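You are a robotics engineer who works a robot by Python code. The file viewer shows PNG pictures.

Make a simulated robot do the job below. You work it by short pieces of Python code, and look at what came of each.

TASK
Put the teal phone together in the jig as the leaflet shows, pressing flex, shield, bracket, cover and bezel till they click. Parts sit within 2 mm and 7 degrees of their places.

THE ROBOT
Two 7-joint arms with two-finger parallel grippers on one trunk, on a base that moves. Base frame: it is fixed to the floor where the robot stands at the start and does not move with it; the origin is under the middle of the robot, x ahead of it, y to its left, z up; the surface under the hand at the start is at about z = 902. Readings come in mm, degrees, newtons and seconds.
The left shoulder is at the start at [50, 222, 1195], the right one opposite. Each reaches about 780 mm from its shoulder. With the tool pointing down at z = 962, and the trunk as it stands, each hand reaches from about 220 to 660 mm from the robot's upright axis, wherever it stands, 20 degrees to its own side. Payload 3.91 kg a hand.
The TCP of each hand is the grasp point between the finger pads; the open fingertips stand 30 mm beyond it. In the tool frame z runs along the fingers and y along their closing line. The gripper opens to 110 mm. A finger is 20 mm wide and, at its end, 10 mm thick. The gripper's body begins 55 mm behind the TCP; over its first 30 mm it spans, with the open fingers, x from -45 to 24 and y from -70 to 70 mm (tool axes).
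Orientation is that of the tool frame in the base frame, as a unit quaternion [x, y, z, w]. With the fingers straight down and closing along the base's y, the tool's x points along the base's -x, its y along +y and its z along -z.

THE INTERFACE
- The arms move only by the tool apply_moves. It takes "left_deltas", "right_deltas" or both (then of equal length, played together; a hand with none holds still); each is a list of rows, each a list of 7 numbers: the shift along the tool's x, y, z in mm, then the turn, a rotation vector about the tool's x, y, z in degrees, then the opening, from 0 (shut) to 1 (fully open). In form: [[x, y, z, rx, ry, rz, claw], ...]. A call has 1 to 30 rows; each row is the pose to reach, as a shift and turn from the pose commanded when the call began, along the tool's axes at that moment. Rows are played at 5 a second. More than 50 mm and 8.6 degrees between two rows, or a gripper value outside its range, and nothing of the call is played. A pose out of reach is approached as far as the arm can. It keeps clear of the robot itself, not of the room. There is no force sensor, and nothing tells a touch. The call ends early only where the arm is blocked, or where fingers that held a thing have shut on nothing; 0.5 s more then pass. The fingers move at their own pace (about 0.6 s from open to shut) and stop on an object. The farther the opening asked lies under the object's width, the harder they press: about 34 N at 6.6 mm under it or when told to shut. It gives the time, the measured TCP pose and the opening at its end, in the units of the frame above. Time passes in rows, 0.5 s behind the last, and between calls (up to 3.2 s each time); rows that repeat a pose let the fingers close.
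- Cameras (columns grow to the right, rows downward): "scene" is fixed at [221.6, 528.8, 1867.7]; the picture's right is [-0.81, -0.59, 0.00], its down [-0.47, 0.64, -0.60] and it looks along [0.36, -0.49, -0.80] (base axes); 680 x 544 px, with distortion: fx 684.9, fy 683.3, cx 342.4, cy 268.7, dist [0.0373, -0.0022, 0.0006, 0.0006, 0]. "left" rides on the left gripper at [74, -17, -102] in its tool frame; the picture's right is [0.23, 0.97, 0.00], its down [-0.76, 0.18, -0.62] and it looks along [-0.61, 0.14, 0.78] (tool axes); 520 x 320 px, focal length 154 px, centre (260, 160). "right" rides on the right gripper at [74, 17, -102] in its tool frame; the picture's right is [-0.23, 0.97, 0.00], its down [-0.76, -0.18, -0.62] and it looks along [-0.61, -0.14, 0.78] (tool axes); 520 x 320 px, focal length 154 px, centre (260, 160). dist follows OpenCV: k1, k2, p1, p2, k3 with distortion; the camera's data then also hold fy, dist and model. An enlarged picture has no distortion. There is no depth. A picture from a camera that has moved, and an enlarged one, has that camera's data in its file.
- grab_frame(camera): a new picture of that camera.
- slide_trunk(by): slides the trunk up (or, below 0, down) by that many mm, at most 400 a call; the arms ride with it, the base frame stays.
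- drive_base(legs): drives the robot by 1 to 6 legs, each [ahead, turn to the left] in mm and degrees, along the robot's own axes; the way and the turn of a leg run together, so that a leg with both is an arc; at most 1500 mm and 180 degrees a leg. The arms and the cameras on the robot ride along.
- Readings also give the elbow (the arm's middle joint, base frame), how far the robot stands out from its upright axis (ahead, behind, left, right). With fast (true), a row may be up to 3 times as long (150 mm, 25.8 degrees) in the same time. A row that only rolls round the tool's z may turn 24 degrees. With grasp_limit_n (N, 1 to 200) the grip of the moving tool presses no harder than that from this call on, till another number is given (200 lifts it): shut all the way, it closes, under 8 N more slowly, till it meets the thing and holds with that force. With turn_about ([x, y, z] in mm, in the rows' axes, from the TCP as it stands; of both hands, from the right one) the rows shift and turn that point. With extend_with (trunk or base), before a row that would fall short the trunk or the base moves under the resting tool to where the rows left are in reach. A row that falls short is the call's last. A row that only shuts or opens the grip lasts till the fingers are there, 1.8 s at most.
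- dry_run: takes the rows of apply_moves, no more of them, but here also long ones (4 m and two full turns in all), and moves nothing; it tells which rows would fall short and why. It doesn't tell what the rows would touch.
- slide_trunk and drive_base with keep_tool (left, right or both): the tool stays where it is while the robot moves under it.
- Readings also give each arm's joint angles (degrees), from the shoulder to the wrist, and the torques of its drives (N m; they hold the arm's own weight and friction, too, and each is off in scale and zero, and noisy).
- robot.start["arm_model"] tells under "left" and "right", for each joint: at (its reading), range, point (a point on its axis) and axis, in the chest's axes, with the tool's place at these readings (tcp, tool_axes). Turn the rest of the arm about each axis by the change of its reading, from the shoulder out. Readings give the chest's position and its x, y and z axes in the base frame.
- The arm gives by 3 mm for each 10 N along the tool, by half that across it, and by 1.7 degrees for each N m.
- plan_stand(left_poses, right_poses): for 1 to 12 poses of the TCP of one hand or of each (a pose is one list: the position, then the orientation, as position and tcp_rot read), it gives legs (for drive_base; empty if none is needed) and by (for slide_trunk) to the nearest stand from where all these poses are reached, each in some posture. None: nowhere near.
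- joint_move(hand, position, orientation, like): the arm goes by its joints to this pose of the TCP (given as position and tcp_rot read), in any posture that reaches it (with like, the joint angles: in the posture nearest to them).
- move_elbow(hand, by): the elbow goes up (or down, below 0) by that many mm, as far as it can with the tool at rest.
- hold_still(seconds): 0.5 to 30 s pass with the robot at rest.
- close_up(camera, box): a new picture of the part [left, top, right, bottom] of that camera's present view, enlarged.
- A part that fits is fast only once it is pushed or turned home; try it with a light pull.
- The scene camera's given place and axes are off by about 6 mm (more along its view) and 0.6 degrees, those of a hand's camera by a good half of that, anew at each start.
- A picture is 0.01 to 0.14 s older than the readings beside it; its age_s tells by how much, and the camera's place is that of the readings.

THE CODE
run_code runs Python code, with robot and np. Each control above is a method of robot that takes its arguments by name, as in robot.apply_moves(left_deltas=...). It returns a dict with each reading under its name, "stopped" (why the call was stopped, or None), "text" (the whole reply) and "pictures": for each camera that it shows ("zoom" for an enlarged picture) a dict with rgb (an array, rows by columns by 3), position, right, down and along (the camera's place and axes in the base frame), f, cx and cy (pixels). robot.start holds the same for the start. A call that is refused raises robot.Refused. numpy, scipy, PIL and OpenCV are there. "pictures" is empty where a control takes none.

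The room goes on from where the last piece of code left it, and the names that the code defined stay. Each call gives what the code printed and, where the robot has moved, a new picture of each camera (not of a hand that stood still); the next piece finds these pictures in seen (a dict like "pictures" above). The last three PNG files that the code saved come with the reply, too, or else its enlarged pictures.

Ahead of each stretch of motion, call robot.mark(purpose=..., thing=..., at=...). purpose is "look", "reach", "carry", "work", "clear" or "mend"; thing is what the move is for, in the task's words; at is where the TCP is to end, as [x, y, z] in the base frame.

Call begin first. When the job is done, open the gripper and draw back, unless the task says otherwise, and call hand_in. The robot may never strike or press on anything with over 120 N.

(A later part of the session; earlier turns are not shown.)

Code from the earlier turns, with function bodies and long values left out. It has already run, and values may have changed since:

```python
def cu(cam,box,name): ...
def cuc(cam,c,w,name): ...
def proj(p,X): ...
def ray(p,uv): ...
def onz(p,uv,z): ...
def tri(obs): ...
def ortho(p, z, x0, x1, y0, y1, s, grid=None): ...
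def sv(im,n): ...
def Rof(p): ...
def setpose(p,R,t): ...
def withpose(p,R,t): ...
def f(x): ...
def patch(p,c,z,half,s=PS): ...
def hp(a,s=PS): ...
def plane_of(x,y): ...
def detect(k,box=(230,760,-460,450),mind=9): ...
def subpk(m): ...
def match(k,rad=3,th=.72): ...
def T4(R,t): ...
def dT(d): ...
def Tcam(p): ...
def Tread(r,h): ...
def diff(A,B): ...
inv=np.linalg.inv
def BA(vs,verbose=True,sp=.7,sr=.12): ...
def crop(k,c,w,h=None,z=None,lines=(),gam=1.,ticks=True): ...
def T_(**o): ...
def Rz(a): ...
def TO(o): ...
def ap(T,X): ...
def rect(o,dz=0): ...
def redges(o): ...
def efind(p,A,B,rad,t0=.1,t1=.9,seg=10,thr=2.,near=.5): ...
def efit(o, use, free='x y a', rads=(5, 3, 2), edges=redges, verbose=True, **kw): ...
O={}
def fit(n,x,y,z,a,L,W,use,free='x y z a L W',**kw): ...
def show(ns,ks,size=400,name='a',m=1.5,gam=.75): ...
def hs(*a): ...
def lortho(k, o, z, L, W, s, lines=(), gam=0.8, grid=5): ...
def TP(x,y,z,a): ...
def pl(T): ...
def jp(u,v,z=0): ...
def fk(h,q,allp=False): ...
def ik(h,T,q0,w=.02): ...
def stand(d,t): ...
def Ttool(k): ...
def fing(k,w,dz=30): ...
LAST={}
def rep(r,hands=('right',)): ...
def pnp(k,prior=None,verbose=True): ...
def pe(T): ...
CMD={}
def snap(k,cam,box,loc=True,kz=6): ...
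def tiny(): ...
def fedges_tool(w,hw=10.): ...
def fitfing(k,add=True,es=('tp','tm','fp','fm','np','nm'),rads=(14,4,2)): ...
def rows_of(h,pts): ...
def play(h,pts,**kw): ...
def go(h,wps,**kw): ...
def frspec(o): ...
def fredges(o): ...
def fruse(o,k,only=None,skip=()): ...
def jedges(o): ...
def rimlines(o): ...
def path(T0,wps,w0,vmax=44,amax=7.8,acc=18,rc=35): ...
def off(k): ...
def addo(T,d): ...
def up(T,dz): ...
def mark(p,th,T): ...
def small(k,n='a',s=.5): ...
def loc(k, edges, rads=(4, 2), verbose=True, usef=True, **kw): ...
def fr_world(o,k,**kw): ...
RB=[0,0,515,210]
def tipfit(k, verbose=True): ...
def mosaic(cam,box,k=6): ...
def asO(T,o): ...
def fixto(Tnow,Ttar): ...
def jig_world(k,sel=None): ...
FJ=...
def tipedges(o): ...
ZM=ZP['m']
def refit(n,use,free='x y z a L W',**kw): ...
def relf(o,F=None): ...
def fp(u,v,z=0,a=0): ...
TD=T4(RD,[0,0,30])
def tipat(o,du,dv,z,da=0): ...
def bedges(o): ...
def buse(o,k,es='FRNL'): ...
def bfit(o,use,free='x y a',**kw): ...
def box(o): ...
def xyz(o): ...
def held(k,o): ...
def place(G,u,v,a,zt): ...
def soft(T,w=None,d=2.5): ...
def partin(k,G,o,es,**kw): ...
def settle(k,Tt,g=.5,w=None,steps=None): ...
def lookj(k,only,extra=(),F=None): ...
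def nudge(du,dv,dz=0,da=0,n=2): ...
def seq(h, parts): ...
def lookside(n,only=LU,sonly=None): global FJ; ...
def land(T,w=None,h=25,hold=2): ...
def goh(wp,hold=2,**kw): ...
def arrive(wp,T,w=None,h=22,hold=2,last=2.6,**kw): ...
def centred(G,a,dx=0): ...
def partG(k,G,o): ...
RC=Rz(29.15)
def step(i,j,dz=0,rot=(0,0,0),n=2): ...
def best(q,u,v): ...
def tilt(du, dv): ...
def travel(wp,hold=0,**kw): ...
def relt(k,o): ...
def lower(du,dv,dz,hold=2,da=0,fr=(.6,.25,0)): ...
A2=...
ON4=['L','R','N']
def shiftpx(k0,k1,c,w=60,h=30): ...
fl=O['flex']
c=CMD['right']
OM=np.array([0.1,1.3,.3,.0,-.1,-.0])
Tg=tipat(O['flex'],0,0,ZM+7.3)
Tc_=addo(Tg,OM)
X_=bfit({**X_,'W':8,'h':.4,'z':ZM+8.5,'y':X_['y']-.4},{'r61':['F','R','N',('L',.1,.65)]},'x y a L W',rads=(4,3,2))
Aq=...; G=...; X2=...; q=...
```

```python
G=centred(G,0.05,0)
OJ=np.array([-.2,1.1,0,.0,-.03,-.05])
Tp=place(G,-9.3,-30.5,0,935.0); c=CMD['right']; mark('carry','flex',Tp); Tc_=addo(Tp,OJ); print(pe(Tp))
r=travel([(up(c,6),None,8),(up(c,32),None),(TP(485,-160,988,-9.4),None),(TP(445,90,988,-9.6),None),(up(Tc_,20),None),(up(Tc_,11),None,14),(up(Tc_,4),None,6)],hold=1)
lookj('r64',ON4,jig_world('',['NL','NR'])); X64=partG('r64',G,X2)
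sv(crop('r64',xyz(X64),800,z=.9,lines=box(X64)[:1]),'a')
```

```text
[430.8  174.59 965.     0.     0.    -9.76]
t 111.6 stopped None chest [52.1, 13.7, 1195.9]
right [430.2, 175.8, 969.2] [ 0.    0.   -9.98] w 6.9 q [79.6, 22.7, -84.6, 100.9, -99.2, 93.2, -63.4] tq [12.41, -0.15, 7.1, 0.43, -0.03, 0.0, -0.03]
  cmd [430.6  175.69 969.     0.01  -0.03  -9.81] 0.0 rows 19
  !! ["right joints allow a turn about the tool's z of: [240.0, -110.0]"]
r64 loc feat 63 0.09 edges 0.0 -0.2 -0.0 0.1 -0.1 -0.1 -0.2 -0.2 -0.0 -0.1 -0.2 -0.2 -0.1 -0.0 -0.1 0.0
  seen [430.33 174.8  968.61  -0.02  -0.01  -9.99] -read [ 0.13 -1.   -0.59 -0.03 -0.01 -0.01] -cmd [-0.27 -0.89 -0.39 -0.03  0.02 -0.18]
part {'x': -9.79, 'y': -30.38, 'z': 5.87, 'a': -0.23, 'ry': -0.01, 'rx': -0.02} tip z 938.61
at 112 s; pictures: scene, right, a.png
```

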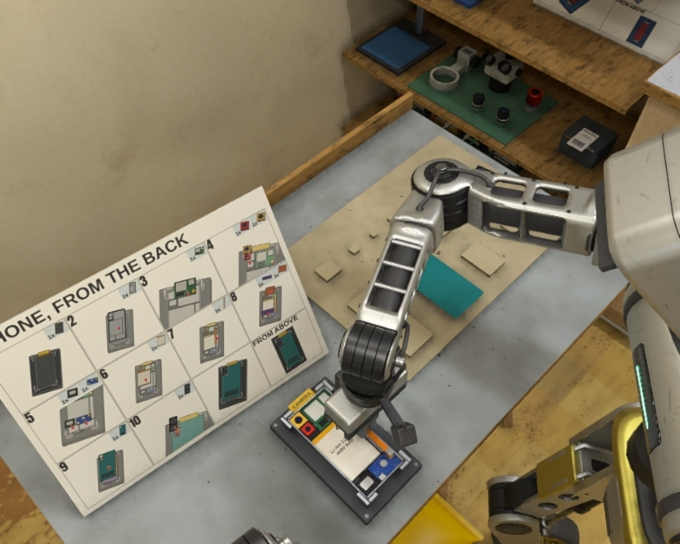

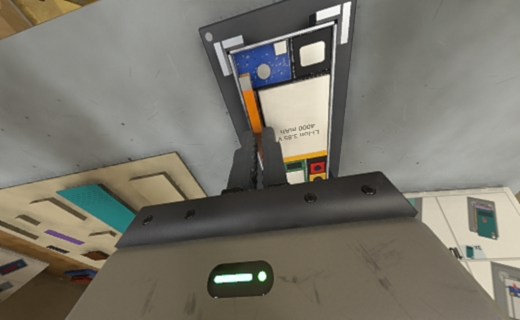

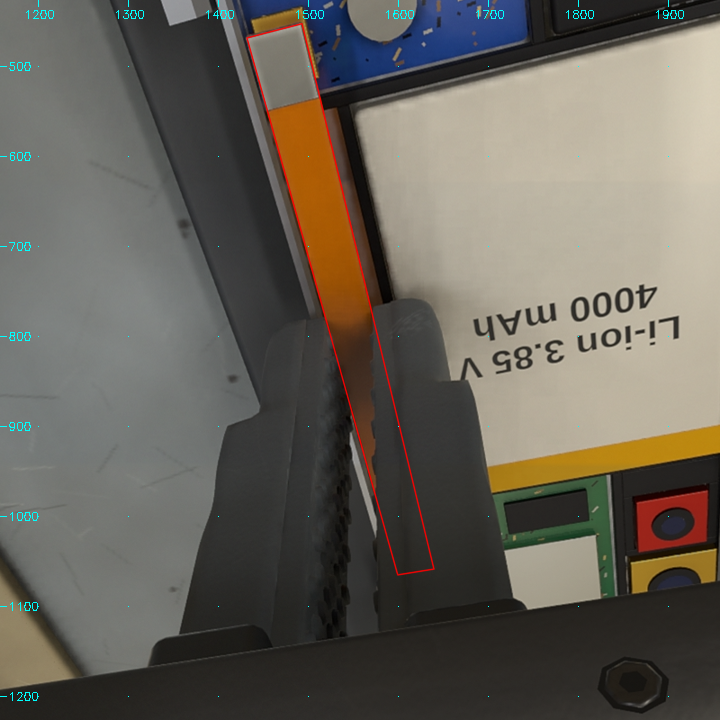

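```python
r=lower(.1,0,-3.9,hold=2,fr=(.5,0))
lookj('r65',ON4,jig_world('',['NL','NR'])); X65=partG('r65',G,X2); q=relf(X65)
if abs(q['x']+9.6)<.7 and abs(q['y']+30.5)<.65:
    c=CMD['right']; mark('clear','flex',c)
    r=play('right',[(c,14)])
    lookj('r66',ON4,jig_world('',['NL','NR']))
    Xq=bfit(asO(fp(q['x'],q['y'],932.2),X2),{'r66':['N',('R',.65,.9)]},'x y a',rads=(5,3,2)); print(relf(Xq))
    sv(crop('r66',xyz(Xq),760,z=1.2,lines=box(Xq)[:1]),'a')
else: tiny()
```

```text
t 112.6 stopped None chest [52.0, 13.8, 1196.0]
right [432.4, 174.7, 965.4] [ 0.    0.   -9.87] w 6.9 q [79.2, 22.8, -84.9, 100.6, -99.6, 92.7, -63.8] tq [12.45, 0.08, 6.8, 0.65, -0.05, 0.09, 0.07]
  cmd [430.7  175.68 965.1    0.01  -0.03  -9.81] 0.0 rows 4
  !! ["right joints allow a turn about the tool's z of: [240.0, -100.0]"]
r65 loc feat 70 0.13 edges 0.1 -0.2 -0.0 0.1 -0.0 -0.1 -0.1 -0.1 -0.0 -0.1 -0.2 -0.2 -0.1 -0.1 -0.1 0.0
  seen [431.52 174.87 964.23  -0.03   0.01  -9.96] -read [-0.88  0.17 -1.17 -0.03  0.02 -0.09] -cmd [ 0.82 -0.81 -0.87 -0.03  0.05 -0.15]
part {'x': -8.65, 'y': -30.13, 'z': 1.49, 'a': -0.2, 'ry': 0.01, 'rx': -0.03} tip z 934.23
at 113 s; pictures: scene, right, z.png
```

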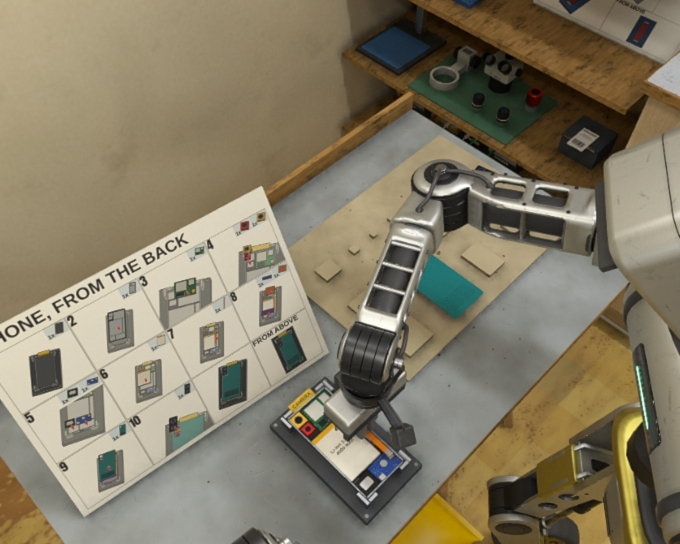

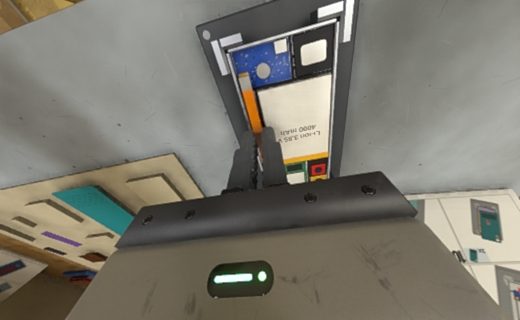

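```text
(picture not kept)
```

```python
r=step(-.65,0,.1,n=3)
lookj('r66',ON4,jig_world('',['NL','NR'])); X65=partG('r66',G,X2); q=relf(X65)
if abs(q['x']+9.6)<.7 and abs(q['y']+30.55)<.7:
    c=CMD['right']; mark('clear','flex',c)
    r=play('right',[(c,14)])
    lookj('r67',ON4,jig_world('',['NL','NR']))
    Xq=bfit(asO(fp(q['x'],q['y'],932.2),X2),{'r67':['N',('R',.65,.9)]},'x y a',rads=(5,3,2)); print(relf(Xq))
    sv(crop('r67',xyz(Xq),760,z=1.2,lines=box(Xq)[:1]),'a')
else: tiny()
```

```text
t 113.3 stopped None chest [52.1, 13.7, 1195.9]
right [429.5, 174.1, 964.5] [ 0.    0.   -9.87] w 6.9 q [79.2, 22.8, -84.9, 100.9, -99.6, 92.7, -63.5] tq [11.97, 0.27, 7.0, 0.65, -0.07, -0.05, 0.0]
  cmd [430.13 175.36 965.2    0.01  -0.03  -9.81] 0.0 rows 3
  !! ["right joints allow a turn about the tool's z of: [240.0, -110.0]"]
r66 loc feat 70 0.13 edges 0.1 -0.1 -0.1 0.1 0.0 -0.1 -0.1 -0.2 -0.1 -0.1 -0.1 -0.3 -0.1 -0.1 -0.0 0.1
  seen [430.73 174.21 964.24  -0.04  -0.02  -9.97] -read [ 1.23  0.11 -0.26 -0.04 -0.01 -0.1 ] -cmd [ 0.59 -1.14 -0.96 -0.04  0.02 -0.16]
part {'x': -9.31, 'y': -30.9, 'z': 1.5, 'a': -0.21, 'ry': -0.02, 'rx': -0.04} tip z 934.24
t 113.9 stopped None chest [52.1, 13.7, 1195.9]
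right [429.5, 174.1, 964.5] [ 0.    0.   -9.98] w 13.7 q [79.2, 22.8, -84.9, 100.9, -99.6, 92.7, -63.5] tq [12.31, 0.16, 6.97, 0.59, -0.09, -0.05, 0.0]
  cmd [430.13 175.36 965.2    0.01  -0.03  -9.81] 14 rows 1
  !! ["right joints allow a turn about the tool's z of: [240.0, -110.0]"]
r67 loc feat 67 0.1 edges 0.1 -0.0 -0.0 0.1 -0.0 -0.1 -0.1 -0.1 -0.1 -0.0 -0.1 -0.3 -0.1 -0.1 -0.0 0.1
  seen [430.74 174.19 964.24  -0.04  -0.    -9.97] -read [ 1.24  0.09 -0.26 -0.04  0.01  0.01] -cmd [ 0.61 -1.16 -0.96 -0.04  0.04 -0.16]
{'x': 430.06, 'y': 174.48, 'z': np.float64(932.2), 'a': -9.74, 'L': 108, 'W': 8, 'h': 0.4, 'ry': np.float64(0.0), 'rx': np.float64(0.0)}
    r67.Nb:4/-0.0/0.1 r67.R:18/-0.0/0.1
{'x': -9.32, 'y': -30.79, 'z': -2.2, 'a': -0.03, 'ry': 0.0, 'rx': 0.0}
at 114 s; pictures: scene, right, a.png
```

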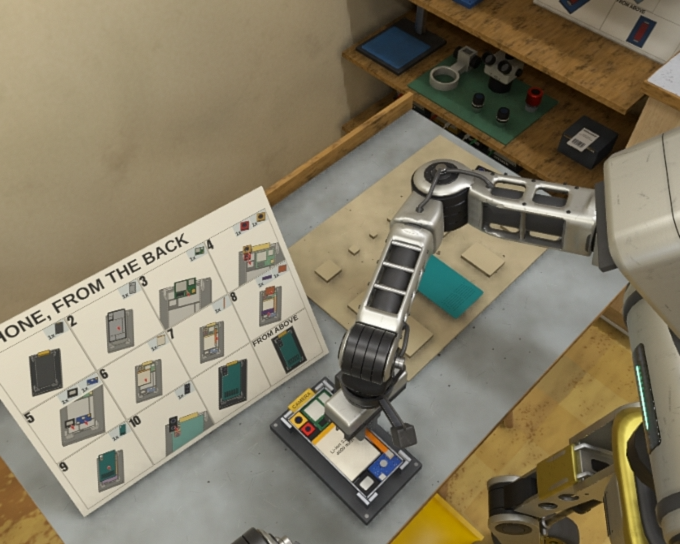

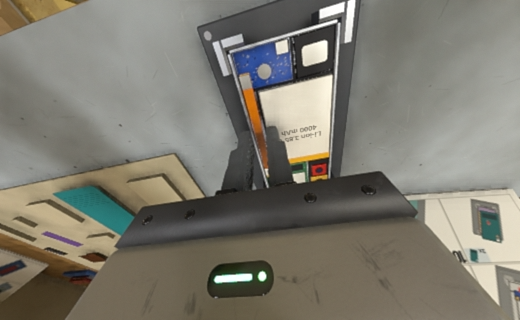

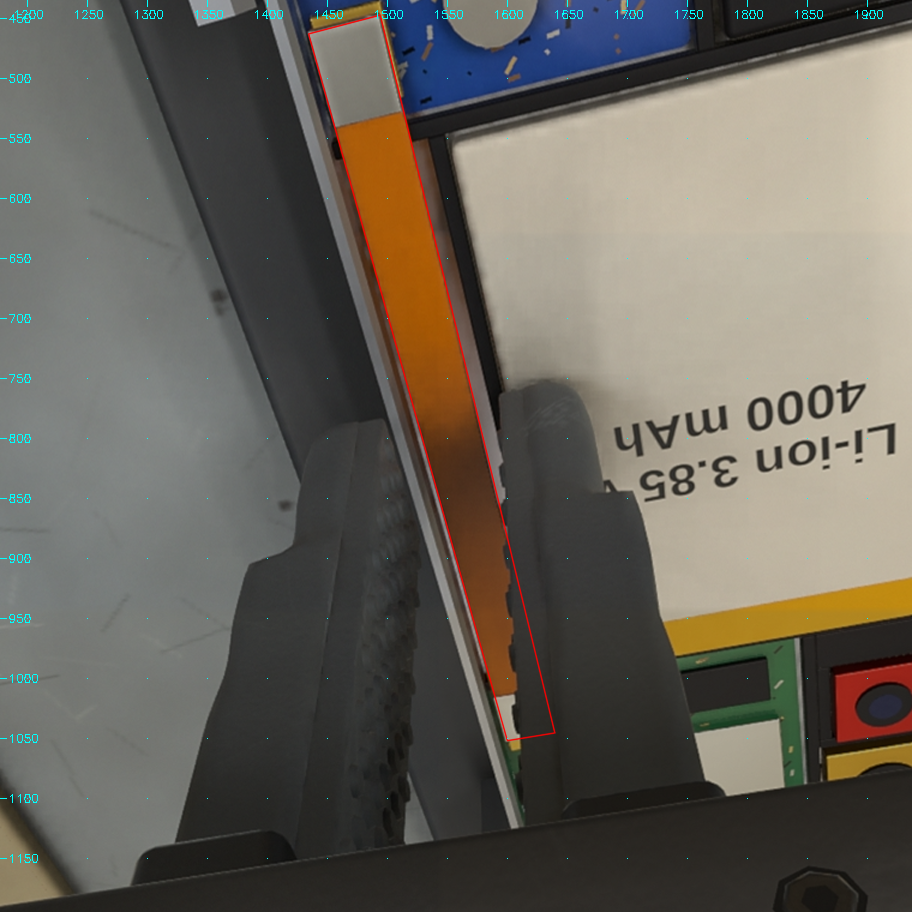

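```python
def tipf(u,v,z,a=0): return fp(u,v,z,a)@TD
OJ=np.array([-.3,1.05,.5,.0,-.03,.05])
c=CMD['right']; Tq=addo(tipf(38,-41.1,936.2),OJ); mark('work','flex',tipf(38,-41.1,932.5))
r=travel([(up(c,7),None),(up(Tq,5),None),(Tq,None,5)],hold=1)
lookj('r68',['L','R'],jig_world('',['FL']))
def tipu(k): 
    q=relf(asO(Ttool(k)@inv(TD),{})); print('tips',q,'z',round(Ttool(k)[2,3]-30,2)); return q
tipu('r68')
lookside('68',['A0','R'])
def flexh(n):
    o=asO(fp(-9.3,-30.8,932.2),X2)
    o=efit(o,{'r'+n:[('R',.4,.85),('L',.15,.6)],'l'+n:[('R',.45,.88)],'s'+n:[('R',.55,.88)]},'y z a ry',rads=(5,3,2),near=.9); print('flex',relf(o)); return o
Xa=flexh('68')
sv(hs(crop('r68',fp(20,-30,932)[:3,3],600,z=1),crop('l68',fp(-55,-30,932)[:3,3],150,z=4,gam=.7),crop('s68',fp(-55,-30,932)[:3,3],100,z=6,gam=.7)),'a')
```

```text
t 115.6 stopped None chest [52.1, 13.7, 1195.9]
right [474.4, 156.4, 966.9] [ 0.    0.   -9.87] w 13.7 q [79.6, 27.7, -84.2, 97.7, -99.0, 92.2, -71.6] tq [12.71, 0.26, 7.24, 0.42, -0.04, -0.03, 0.0]
  cmd [474.67 157.39 966.7    0.01  -0.03  -9.66] 14.0 rows 6
  !! ["right joints allow a turn about the tool's z of: [250.0, -100.0]"]
r68 loc feat 60 0.14 edges 0.1 0.1 -0.4 -0.5 -0.2 0.1 -0.1 -0.3 -0.2
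  seen [474.64 155.59 965.78  -0.02   0.02  -9.96] -read [ 0.24 -0.81 -1.12 -0.02  0.02 -0.09] -cmd [-0.03 -1.8  -0.92 -0.02  0.05 -0.3 ]
tips {'x': 37.79, 'y': -41.91, 'z': 1.38, 'a': -0.25, 'ry': 0.02, 'rx': -0.02} z 935.78
{'x': 444.49, 'y': 203.29, 'z': 934.4, 'a': -9.67, 'L': 162, 'W': 76, 'hr': 3.2, 'hf': 5.3, 'A0': -52, 'A1': -50, 'B0': 32, 'B1': 34, 'C0': 6, 'C1': 8, 'D0': -25, 'D1': -23, 'E0': 14, 'E1': 16, 'Y': 59, 'r0': 41, 'r1': 57, 's0': 18, 's1': 34, 'ry': 0, 'rx': 0}
    l68.A0f:22/-0.2/0.2 l68.R:35/-0.3/0.3 s68.A0f:13/0.3/0.3 s68.R:33/0.1/0.2
frame moved {'x': 0.04, 'y': 0.04, 'z': 0.0, 'a': 0.04, 'ry': 0.0, 'rx': 0.0}
{'x': np.float64(430.15), 'y': 174.36, 'z': 932.16, 'a': -9.89, 'L': 108, 'W': 8, 'h': 0.4, 'ry': -0.01, 'rx': np.float64(0.0)}
    r68.R:40/0.6/0.6 r68.L:40/0.2/0.2 l68.R:22/-0.0/0.0 s68.R:14/-0.2/0.2
flex {'x': -9.28, 'y': -30.92, 'z': -2.24, 'a': -0.22, 'ry': -0.01, 'rx': 0.0}
at 116 s; pictures: scene, right, a.png
```

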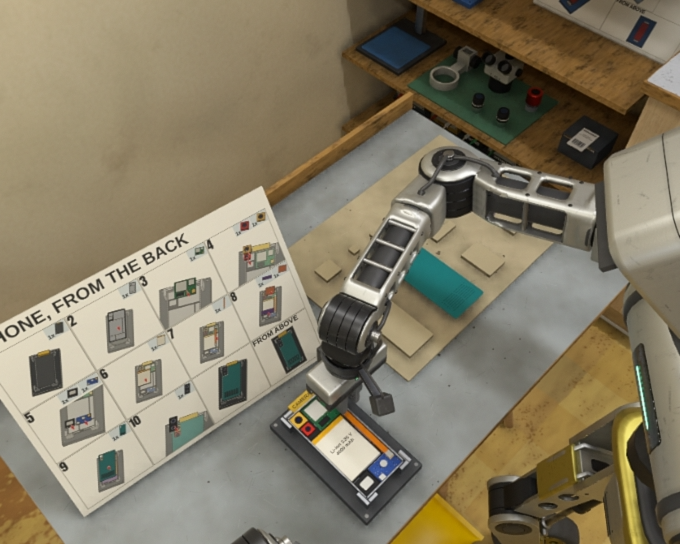

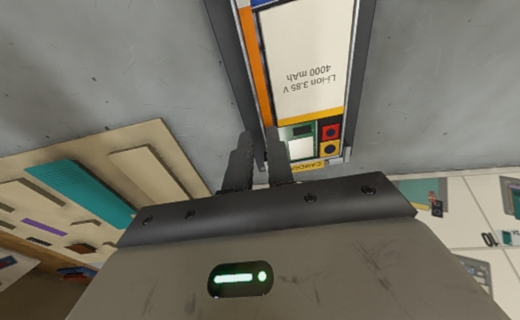

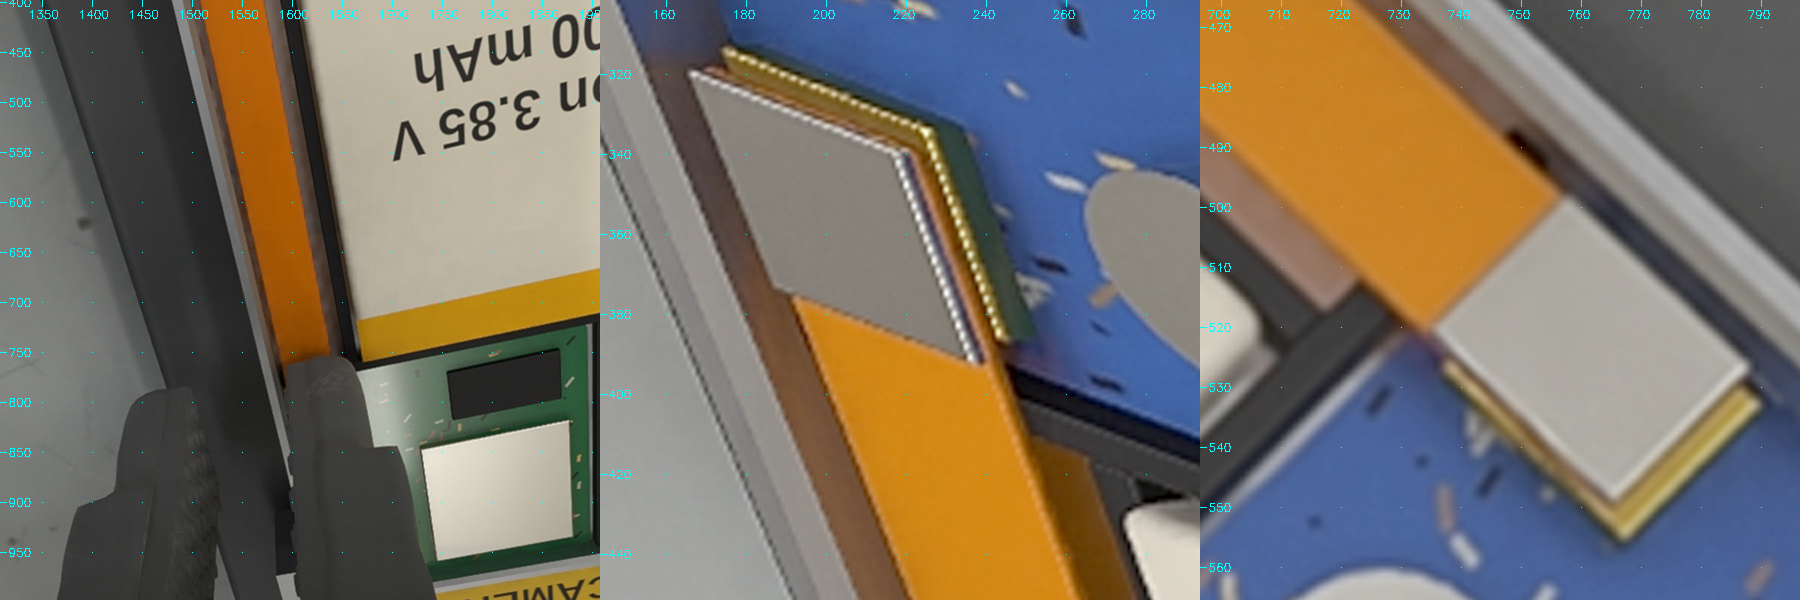

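```python
def force(tq0,tq=None,q=None):
    tq=np.array(tq if tq is not None else LAST['right_joint torques']); q=np.array(q if q is not None else LAST['right_joint angles'],float)
    Jm=np.array([(ap(fk('right',q+np.eye(7)[i]*.01),[0,0,30])-ap(fk('right',q),[0,0,30]))/np.radians(.01)/1000 for i in range(7)])
    F=np.linalg.lstsq(Jm,tq-np.array(tq0),rcond=None)[0]; print('force on part (N, base axes)',np.round(RC@F,1)); return F
tq0=LAST['right_joint torques']
r=lower(0,.6,-9.3,hold=1,fr=(.8,.62,.42,.2,0))
force(tq0)
lookj('r69',['L','R'],jig_world('',['FL'])); tipu('r69')
lookside('69',['A0','R']); Xb=flexh('69')
sv(hs(crop('r69',fp(20,-30,932)[:3,3],600,z=1),crop('l69',fp(-55,-30,932)[:3,3],150,z=4,gam=.7),crop('s69',fp(-55,-30,932)[:3,3],100,z=6,gam=.7)),'a')
```

```text
t 116.9 stopped None chest [51.3, 13.0, 1195.2]
right [475.4, 159.5, 962.2] [ 0.34  0.03 -9.87] w 13.5 q [79.2, 27.4, -84.4, 97.1, -99.5, 91.5, -71.8] tq [8.98, 0.28, 3.74, 0.31, -0.21, -0.4, 0.03]
  cmd [474.77 157.99 957.4    0.01  -0.03  -9.66] 14.0 rows 6
  !! ["right joints allow a turn about the tool's z of: [250.0, -100.0]"]
force on part (N, base axes) [ -0.2   0.7 -10.4]
r69 loc feat 54 0.14 edges 0.2 0.1 -0.4 -0.5 -0.2 0.2 -0.1 -0.4 -0.3
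  seen [474.86 157.53 962.12   0.26  -0.02  -9.96] -read [-0.54 -1.97 -0.08 -0.09 -0.04 -0.09] -cmd [ 0.09 -0.46  4.72  0.25 -0.04 -0.3 ]
tips {'x': 37.64, 'y': -39.88, 'z': -2.28, 'a': -0.29, 'ry': -0.02, 'rx': 0.26} z 932.12
{'x': 444.49, 'y': 203.33, 'z': 934.4, 'a': -9.6, 'L': 162, 'W': 76, 'hr': 3.2, 'hf': 5.3, 'A0': -52, 'A1': -50, 'B0': 32, 'B1': 34, 'C0': 6, 'C1': 8, 'D0': -25, 'D1': -23, 'E0': 14, 'E1': 16, 'Y': 59, 'r0': 41, 'r1': 57, 's0': 18, 's1': 34, 'ry': 0, 'rx': 0}
    l69.A0f:22/-0.4/0.4 l69.R:34/-0.0/0.2 s69.A0f:14/0.2/0.2 s69.R:33/0.0/0.2
frame moved {'x': -0.01, 'y': 0.04, 'z': 0.0, 'a': 0.07, 'ry': 0.0, 'rx': 0.0}
{'x': np.float64(430.18), 'y': 174.8, 'z': 933.3, 'a': -9.92, 'L': 108, 'W': 8, 'h': 0.4, 'ry': 1.95, 'rx': np.float64(0.0)}
    r69.R:40/0.3/0.3 r69.L:40/0.1/0.1 l69.R:23/-0.0/0.0 s69.R:14/-0.3/0.3
flex {'x': -9.35, 'y': -30.52, 'z': -1.1, 'a': -0.33, 'ry': 1.95, 'rx': 0.0}
at 117 s; pictures: scene, right, a.png
```

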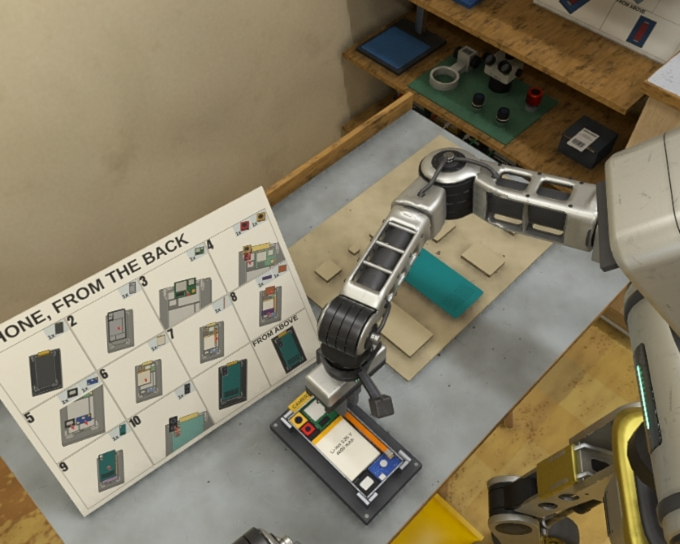

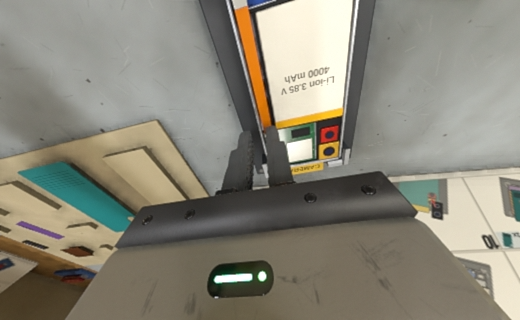

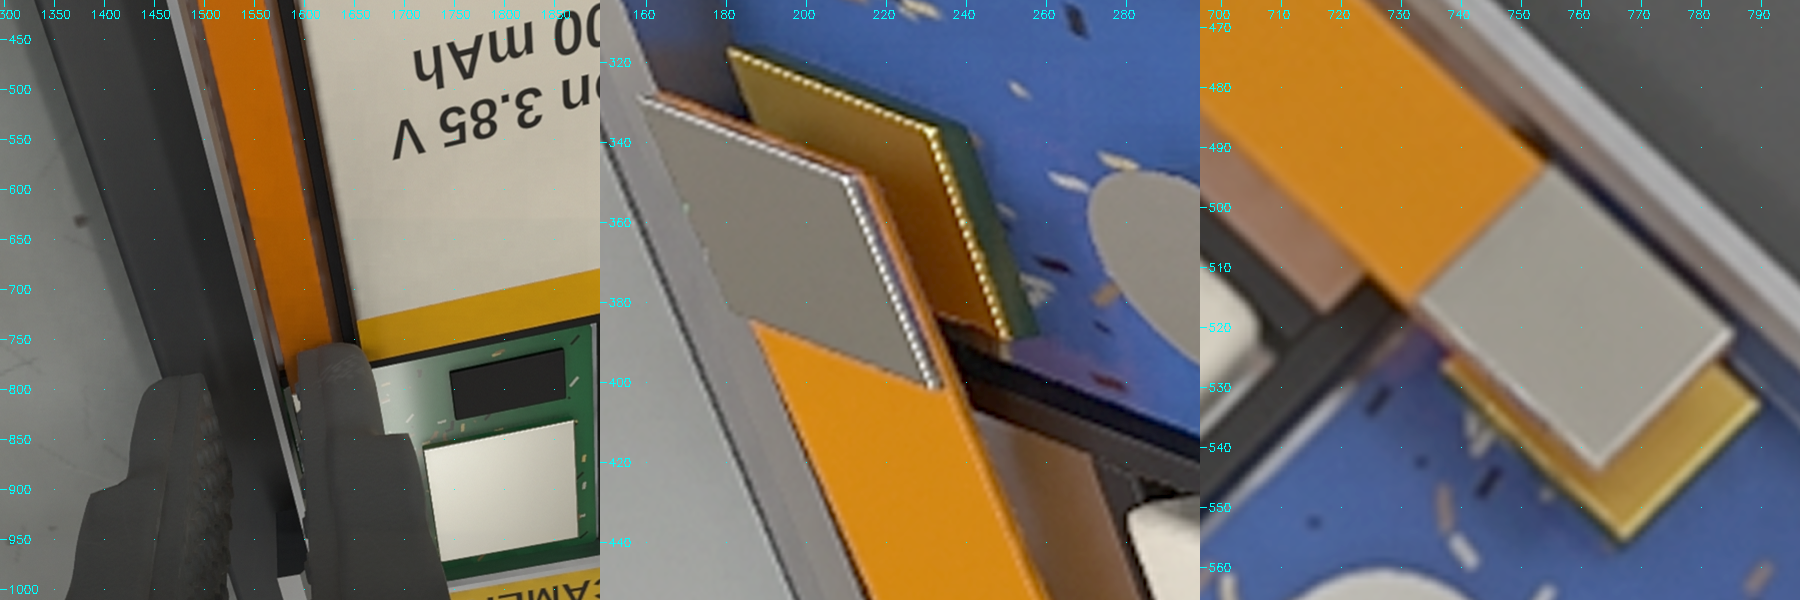

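```python
c=CMD['right']; OJ=np.array([-.3,1.2,.6,.0,-.03,.1])
Tq=addo(tipf(-9.3,-41.5,935.8),OJ); mark('work','flex',tipf(-9.3,-41.2,932))
r=travel([(up(c,6),None,3.5),(up(c,13),None),(up(Tq,4),None),(Tq,None,5)],hold=0)
lookj('r70',ON4,jig_world('',['NL','NR'])); tipu('r70')
lookside('70',['A0','R']); Xb=flexh('70')
sv(hs(crop('r70',fp(-15,-30,932)[:3,3],700,z=.86),crop('l70',fp(-55,-30,932)[:3,3],150,z=4,gam=.7)),'a')
```

```text
t 118.5 stopped None chest [51.3, 13.5, 1196.1]
right [428.5, 166.4, 964.2] [-0.01  0.11 -9.29] w 14.0 q [79.0, 24.4, -84.8, 103.0, -99.6, 92.9, -63.5] tq [12.31, -0.14, 7.11, 0.42, -0.02, -0.04, 0.06]
  cmd [428.1  165.16 966.4    0.    -0.03  -9.5 ] 14.0 rows 6
  !! ["right joints allow a turn about the tool's z of: [240.0, -110.0]"]
r70 loc feat 61 0.12 edges -0.3 -0.5 -0.1 0.1 -0.0 -0.1 -0.2 -0.1 -0.2 -0.1 -0.1 -0.2 -0.1 -0.0 -0.1 0.0
  seen [429.1  165.33 964.54  -0.06   0.02  -9.43] -read [ 0.6  -1.07  0.34 -0.07 -0.09 -0.15] -cmd [ 1.01  0.17 -1.86 -0.06  0.06  0.06]
tips {'x': -8.84, 'y': -40.07, 'z': 0.14, 'a': 0.16, 'ry': 0.02, 'rx': -0.06} z 934.54
{'x': 444.52, 'y': 203.37, 'z': 934.4, 'a': -9.61, 'L': 162, 'W': 76, 'hr': 3.2, 'hf': 5.3, 'A0': -52, 'A1': -50, 'B0': 32, 'B1': 34, 'C0': 6, 'C1': 8, 'D0': -25, 'D1': -23, 'E0': 14, 'E1': 16, 'Y': 59, 'r0': 41, 'r1': 57, 's0': 18, 's1': 34, 'ry': 0, 'rx': 0}
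    l70.A0f:22/-0.2/0.2 l70.R:33/-0.0/0.2 s70.A0f:14/0.2/0.3 s70.R:30/0.1/0.3
frame moved {'x': 0.03, 'y': 0.04, 'z': 0.0, 'a': -0.02, 'ry': 0.0, 'rx': 0.0}
{'x': np.float64(430.21), 'y': 175.1, 'z': 932.12, 'a': -9.83, 'L': 108, 'W': 8, 'h': 0.4, 'ry': -0.02, 'rx': np.float64(0.0)}
    r70.R:28/0.2/0.2 r70.L:19/0.1/0.1 l70.R:18/0.0/0.0 s70.R:13/-0.2/0.2
flex {'x': -9.39, 'y': -30.27, 'z': -2.28, 'a': -0.21, 'ry': -0.02, 'rx': 0.0}
at 119 s; pictures: scene, right, a.png
```

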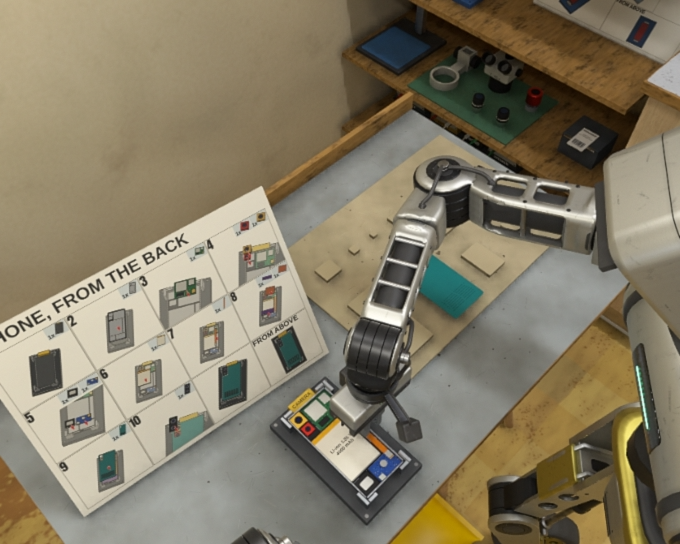

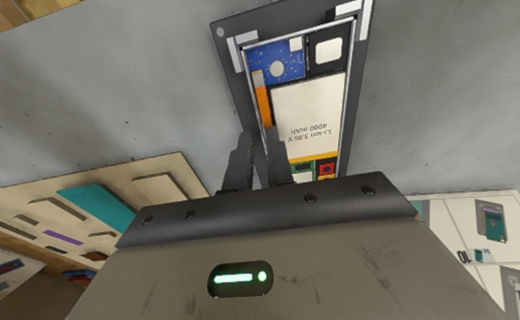

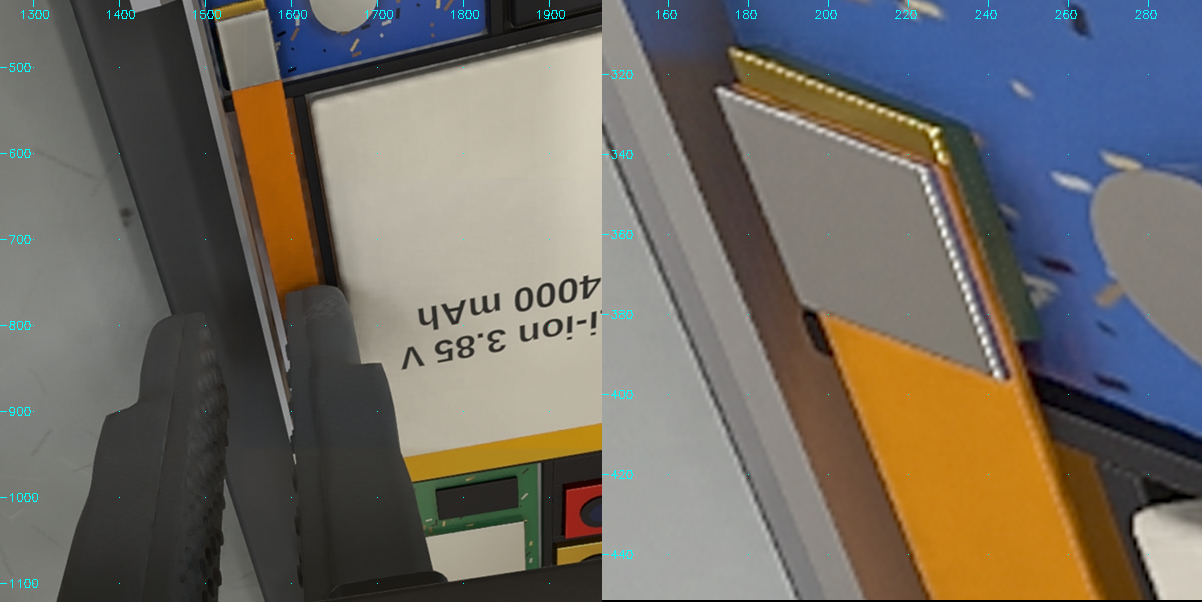

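```python
tq0=LAST['right_joint torques']
r=lower(-.3,-1.0,-9.6,hold=1,fr=(.85,.65,.45,.22,0))
force(tq0)
lookj('r71',ON4,jig_world('',['NL','NR'])); tipu('r71')
lookside('71',['A0','R']); Xb=flexh('71')
sv(hs(crop('r71',fp(-15,-30,932)[:3,3],700,z=.86),crop('l71',fp(-55,-30,932)[:3,3],150,z=4,gam=.7)),'a')
```

```text
t 119.8 stopped None chest [51.3, 12.3, 1196.4]
right [428.2, 165.3, 962.5] [ 0.46  0.04 -9.52] w 13.5 q [78.6, 24.8, -85.0, 103.6, -100.2, 92.3, -63.3] tq [7.79, 0.38, 2.79, 0.34, -0.21, -0.44, -0.01]
  cmd [427.63 164.23 956.8    0.    -0.03  -9.5 ] 14.0 rows 6
  !! ["right joints allow a turn about the tool's z of: [240.0, -110.0]"]
force on part (N, base axes) [ -0.4  -0.1 -13.2]
r71 loc feat 60 0.13 edges -0.3 -0.7 -0.2 0.1 -0.0 -0.1 -0.2 -0.1 -0.2 -0.1 -0.2 -0.2 -0.1 -0.0 -0.1 0.0
  seen [427.89 163.62 961.69   0.34  -0.11  -9.47] -read [-0.31 -1.68 -0.81 -0.14 -0.13  0.05] -cmd [ 0.26 -0.61  4.89  0.32 -0.14  0.02]
tips {'x': -9.69, 'y': -41.79, 'z': -2.71, 'a': 0.14, 'ry': -0.11, 'rx': 0.34} z 931.69
{'x': 444.39, 'y': 203.42, 'z': 934.4, 'a': -9.55, 'L': 162, 'W': 76, 'hr': 3.2, 'hf': 5.3, 'A0': -52, 'A1': -50, 'B0': 32, 'B1': 34, 'C0': 6, 'C1': 8, 'D0': -25, 'D1': -23, 'E0': 14, 'E1': 16, 'Y': 59, 'r0': 41, 'r1': 57, 's0': 18, 's1': 34, 'ry': 0, 'rx': 0}
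    l71.A0f:22/-0.2/0.2 l71.R:34/0.0/0.1 s71.A0f:14/0.5/0.6 s71.R:34/-0.3/0.7
frame moved {'x': -0.13, 'y': 0.02, 'z': 0.0, 'a': 0.06, 'ry': 0.0, 'rx': 0.0}
{'x': np.float64(430.11), 'y': 175.83, 'z': 932.41, 'a': -7.97, 'L': 108, 'W': 8, 'h': 0.4, 'ry': -1.68, 'rx': np.float64(0.0)}
    r71.R:20/-0.1/1.5 r71.L:21/-0.1/1.0 l71.R:17/0.0/0.0 s71.R:13/0.6/0.6
flex {'x': -9.51, 'y': -29.57, 'z': -1.99, 'a': 1.58, 'ry': -1.68, 'rx': -0.0}
at 120 s; pictures: scene, a.png
```

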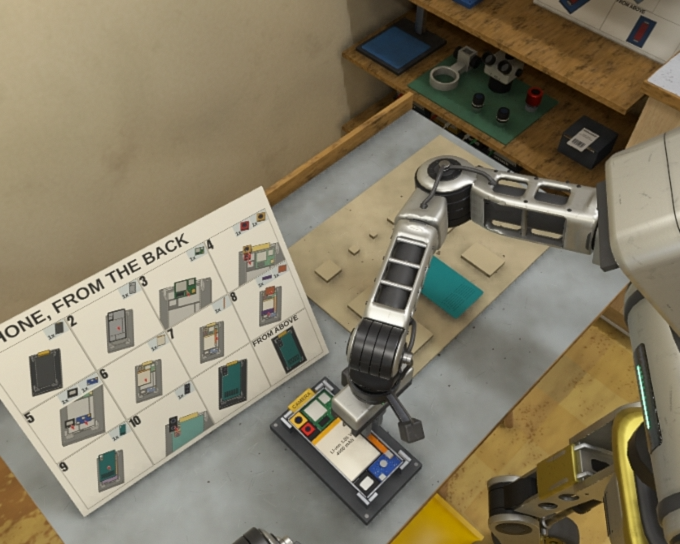

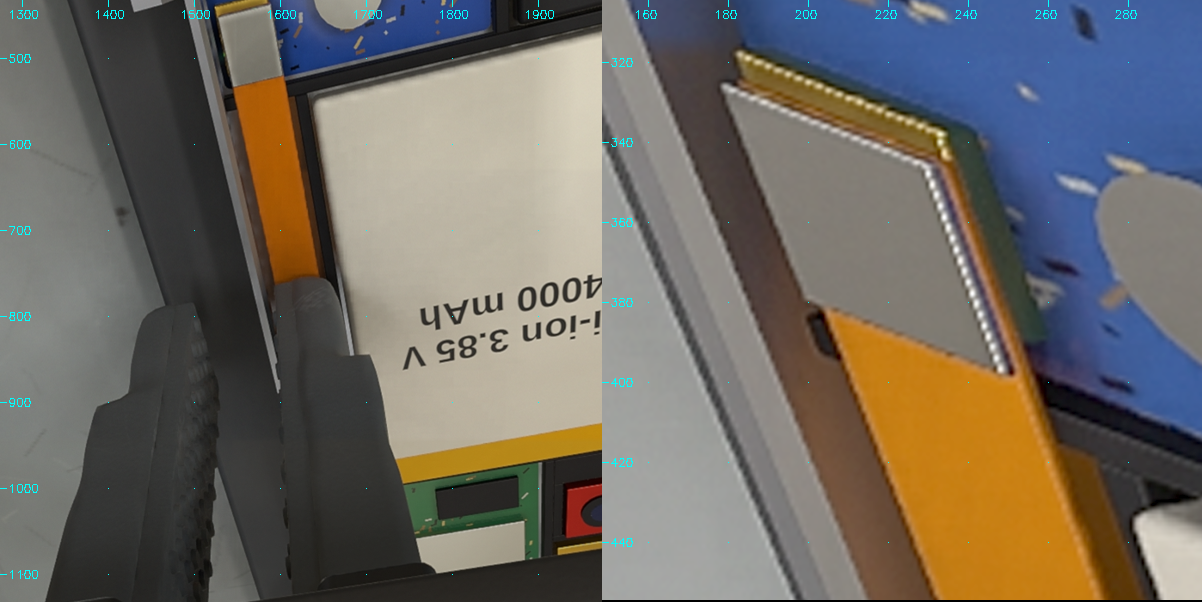

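```python
r=lower(0,0,-3,hold=1,fr=(.5,0)); force(tq0)
c=CMD['right']; Tq=addo(tipf(37.8,-41.5,936),OJ); mark('work','flex',tipf(38,-41.2,932.3))
r=travel([(up(c,8),None,5),(up(c,16),None),(up(Tq,4),None),(Tq,None,5)],hold=0)
lookj('r72',['L','R'],jig_world('',['FL'])); q=tipu('r72')
lookside('72',['A0','R']); Xb=flexh('72'); tiny()
```

```text
t 120.6 stopped None chest [51.0, 12.2, 1196.4]
right [428.2, 165.4, 962.3] [ 0.57  0.05 -9.4 ] w 13.4 q [78.5, 24.9, -85.0, 103.7, -100.3, 92.1, -63.4] tq [5.71, 0.73, 0.62, -0.23, -0.62, -0.41, -0.06]
  cmd [427.63 164.23 953.8    0.    -0.03  -9.5 ] 14.0 rows 3
  !! ["right joints allow a turn about the tool's z of: [240.0, -110.0]"]
force on part (N, base axes) [  0.6   0.4 -20.3]
t 122.1 stopped None chest [52.3, 13.3, 1195.3]
right [476.2, 156.7, 966.7] [-0.01  0.11 -9.52] w 14.1 q [79.7, 27.8, -84.1, 97.4, -98.8, 92.2, -72.5] tq [12.46, -0.08, 6.94, 0.65, -0.19, -0.12, 0.06]
  cmd [474.48 157.42 966.6    0.    -0.03  -9.45] 14.0 rows 6
  !! ["right joints allow a turn about the tool's z of: [250.0, -100.0]"]
r72 loc feat 61 0.59 edges -0.0 0.1 -2.7 -2.8 -0.0 0.3 0.2 -2.7 -2.5
  seen [476.51 155.94 966.38  -0.16   0.16  -9.5 ] -read [ 0.31 -0.76 -0.32 -0.15  0.07  0.02] -cmd [ 2.02 -1.48 -0.22 -0.14  0.21 -0.05]
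tips {'x': 39.46, 'y': -41.58, 'z': 1.98, 'a': 0.05, 'ry': 0.16, 'rx': -0.16} z 936.38
{'x': 444.66, 'y': 203.01, 'z': 934.4, 'a': -9.46, 'L': 162, 'W': 76, 'hr': 3.2, 'hf': 5.3, 'A0': -52, 'A1': -50, 'B0': 32, 'B1': 34, 'C0': 6, 'C1': 8, 'D0': -25, 'D1': -23, 'E0': 14, 'E1': 16, 'Y': 59, 'r0': 41, 'r1': 57, 's0': 18, 's1': 34, 'ry': 0, 'rx': 0}
    l72.A0f:22/-0.1/0.1 l72.R:34/-0.1/0.1 s72.A0f:14/0.3/0.3 s72.R:32/0.7/0.7
frame moved {'x': 0.33, 'y': -0.35, 'z': 0.0, 'a': 0.09, 'ry': 0.0, 'rx': 0.0}
{'x': np.float64(430.43), 'y': 174.31, 'z': 932.59, 'a': -9.52, 'L': 108, 'W': 8, 'h': 0.4, 'ry': 0.14, 'rx': np.float64(0.0)}
    r72.R:40/1.0/1.0 r72.L:40/0.1/0.1 l72.R:23/-0.0/0.0 s72.R:14/-1.8/1.8
flex {'x': -9.32, 'y': -30.65, 'z': -1.81, 'a': -0.06, 'ry': 0.14, 'rx': -0.0}
at 122 s; pictures: scene, right, z.png
```

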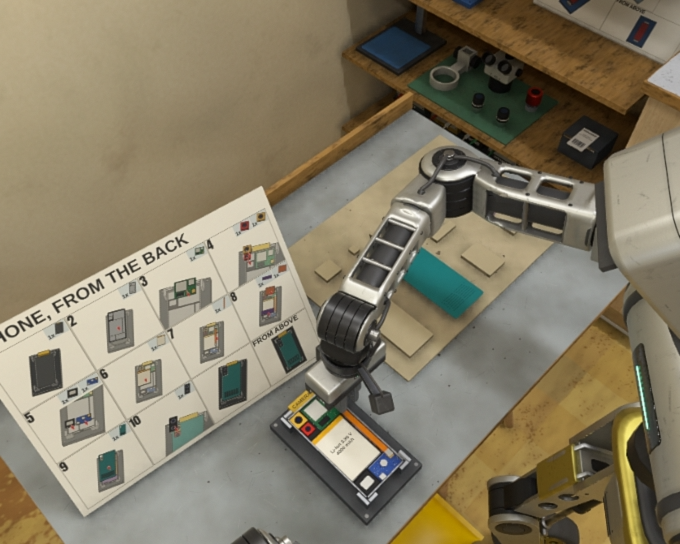

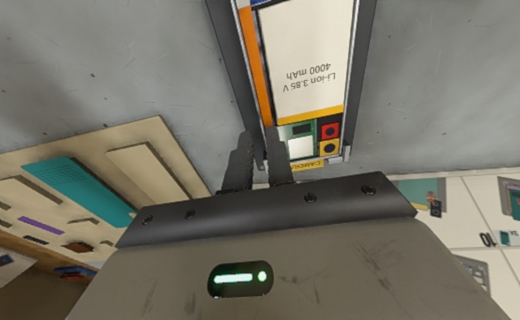

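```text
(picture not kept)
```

```python
tq0=LAST['right_joint torques']
r=lower(-.8,.2,-9.5,hold=1,fr=(.75,.5,.25,0))
force(tq0)
lookj('r73',['L','R'],jig_world('',['FL'])); tipu('r73')
lookside('73',['A0','R']); Xb=flexh('73')
sv(hs(crop('r73',fp(20,-30,932)[:3,3],600,z=1),crop('l73',fp(-55,-30,932)[:3,3],150,z=4,gam=.7)),'a')
```

```text
t 123.2 stopped None chest [52.3, 12.9, 1195.4]
right [474.5, 157.1, 962.0] [ 0.24 -0.1  -9.4 ] w 13.6 q [79.2, 27.6, -84.4, 97.3, -99.5, 91.6, -72.2] tq [9.05, 0.32, 3.88, 0.38, -0.13, -0.64, -0.07]
  cmd [473.73 157.75 957.1    0.    -0.03  -9.45] 14.0 rows 5
  !! ["right joints allow a turn about the tool's z of: [250.0, -100.0]"]
force on part (N, base axes) [ 0.2  0.4 -9.5]
r73 loc feat 56 0.24 edges 0.0 0.1 -0.7 -0.8 -0.2 0.1 -0.0 -0.7 -0.5
  seen [475.3  156.27 962.23   0.18  -0.12  -9.55] -read [ 0.8  -0.83  0.23 -0.06 -0.02 -0.14] -cmd [ 1.58 -1.48  5.13  0.16 -0.12 -0.09]
tips {'x': 37.97, 'y': -40.98, 'z': -2.17, 'a': -0.08, 'ry': -0.12, 'rx': 0.18} z 932.23
{'x': 444.64, 'y': 203.23, 'z': 934.4, 'a': -9.4, 'L': 162, 'W': 76, 'hr': 3.2, 'hf': 5.3, 'A0': -52, 'A1': -50, 'B0': 32, 'B1': 34, 'C0': 6, 'C1': 8, 'D0': -25, 'D1': -23, 'E0': 14, 'E1': 16, 'Y': 59, 'r0': 41, 'r1': 57, 's0': 18, 's1': 34, 'ry': 0, 'rx': 0}
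    l73.A0f:21/-0.2/0.2 l73.R:35/-0.1/0.1 s73.A0f:14/0.3/0.3 s73.R:33/1.1/1.1
frame moved {'x': -0.06, 'y': 0.2, 'z': 0.0, 'a': 0.06, 'ry': 0.0, 'rx': 0.0}
{'x': np.float64(430.43), 'y': 174.14, 'z': 932.29, 'a': -9.55, 'L': 108, 'W': 8, 'h': 0.4, 'ry': 0.64, 'rx': np.float64(0.0)}
    r73.R:40/0.7/0.7 r73.L:40/0.1/0.2 l73.R:23/-0.0/0.0 s73.R:14/-0.5/0.5
flex {'x': -9.26, 'y': -31.02, 'z': -2.11, 'a': -0.15, 'ry': 0.64, 'rx': -0.0}
at 123 s; pictures: scene, right, a.png
```

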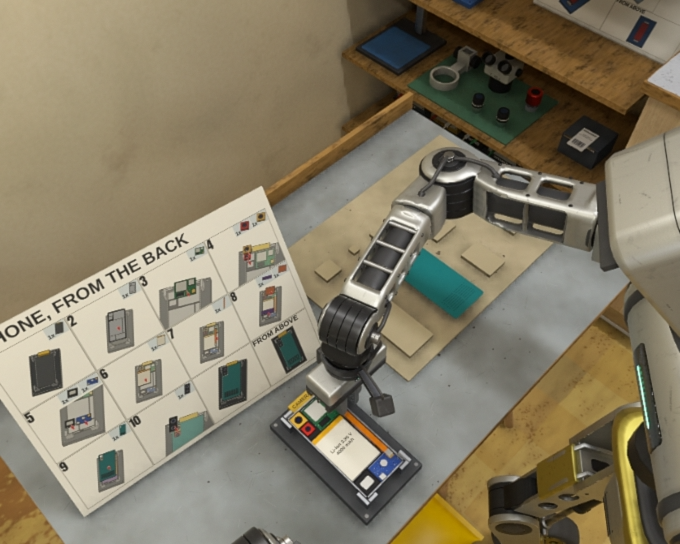

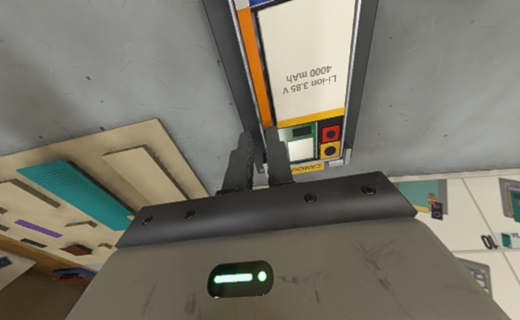

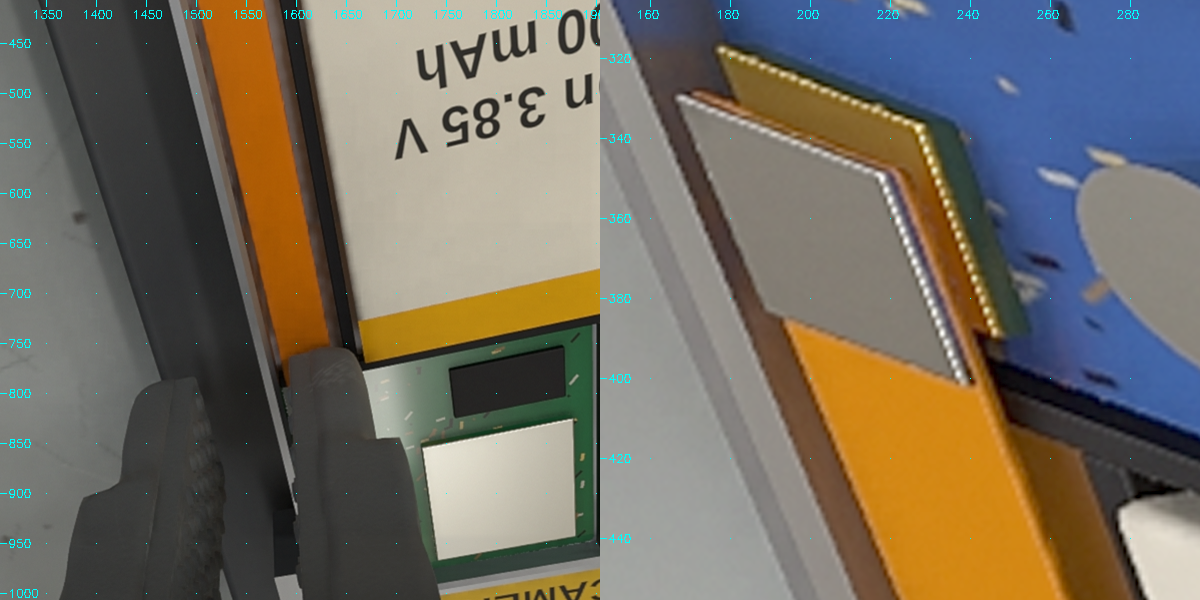

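```python
def plug(n,es={'l':'RF','s':'RF'}):
    F=efit(FJ,{'l'+n:fruse(FJ,'l'+n,only=['A0','R']),'s'+n:fruse(FJ,'s'+n,only=['A0','R'])},'x y a',rads=(4,3,2),edges=fredges,near=.9,verbose=False)
    return F
ims=[];ims2=[]
for n in['68','70','71','72','73']:
    F=plug(n); print(n,relf(F))
    ims.append(lortho('s'+n,F,932.7,(-68,-46),(-39,-22),18,grid=2)); ims2.append(lortho('l'+n,F,932.7,(-68,-46),(-39,-22),18,grid=2))
sv(np.concatenate([hs(*ims),hs(*ims2)],0),'a')
```

```text
68 {'x': -0.15, 'y': 0.04, 'z': 0.0, 'a': -0.26, 'ry': 0.0, 'rx': 0.0}
70 {'x': -0.14, 'y': 0.13, 'z': 0.0, 'a': -0.21, 'ry': 0.0, 'rx': 0.0}
71 {'x': -0.27, 'y': 0.15, 'z': 0.0, 'a': -0.15, 'ry': 0.0, 'rx': 0.0}
72 {'x': 0.06, 'y': -0.2, 'z': 0.0, 'a': -0.06, 'ry': 0.0, 'rx': 0.0}
73 {'x': 0.0, 'y': 0.0, 'z': 0.0, 'a': 0.0, 'ry': 0.0, 'rx': 0.0}
at 123 s; pictures: a.png
```

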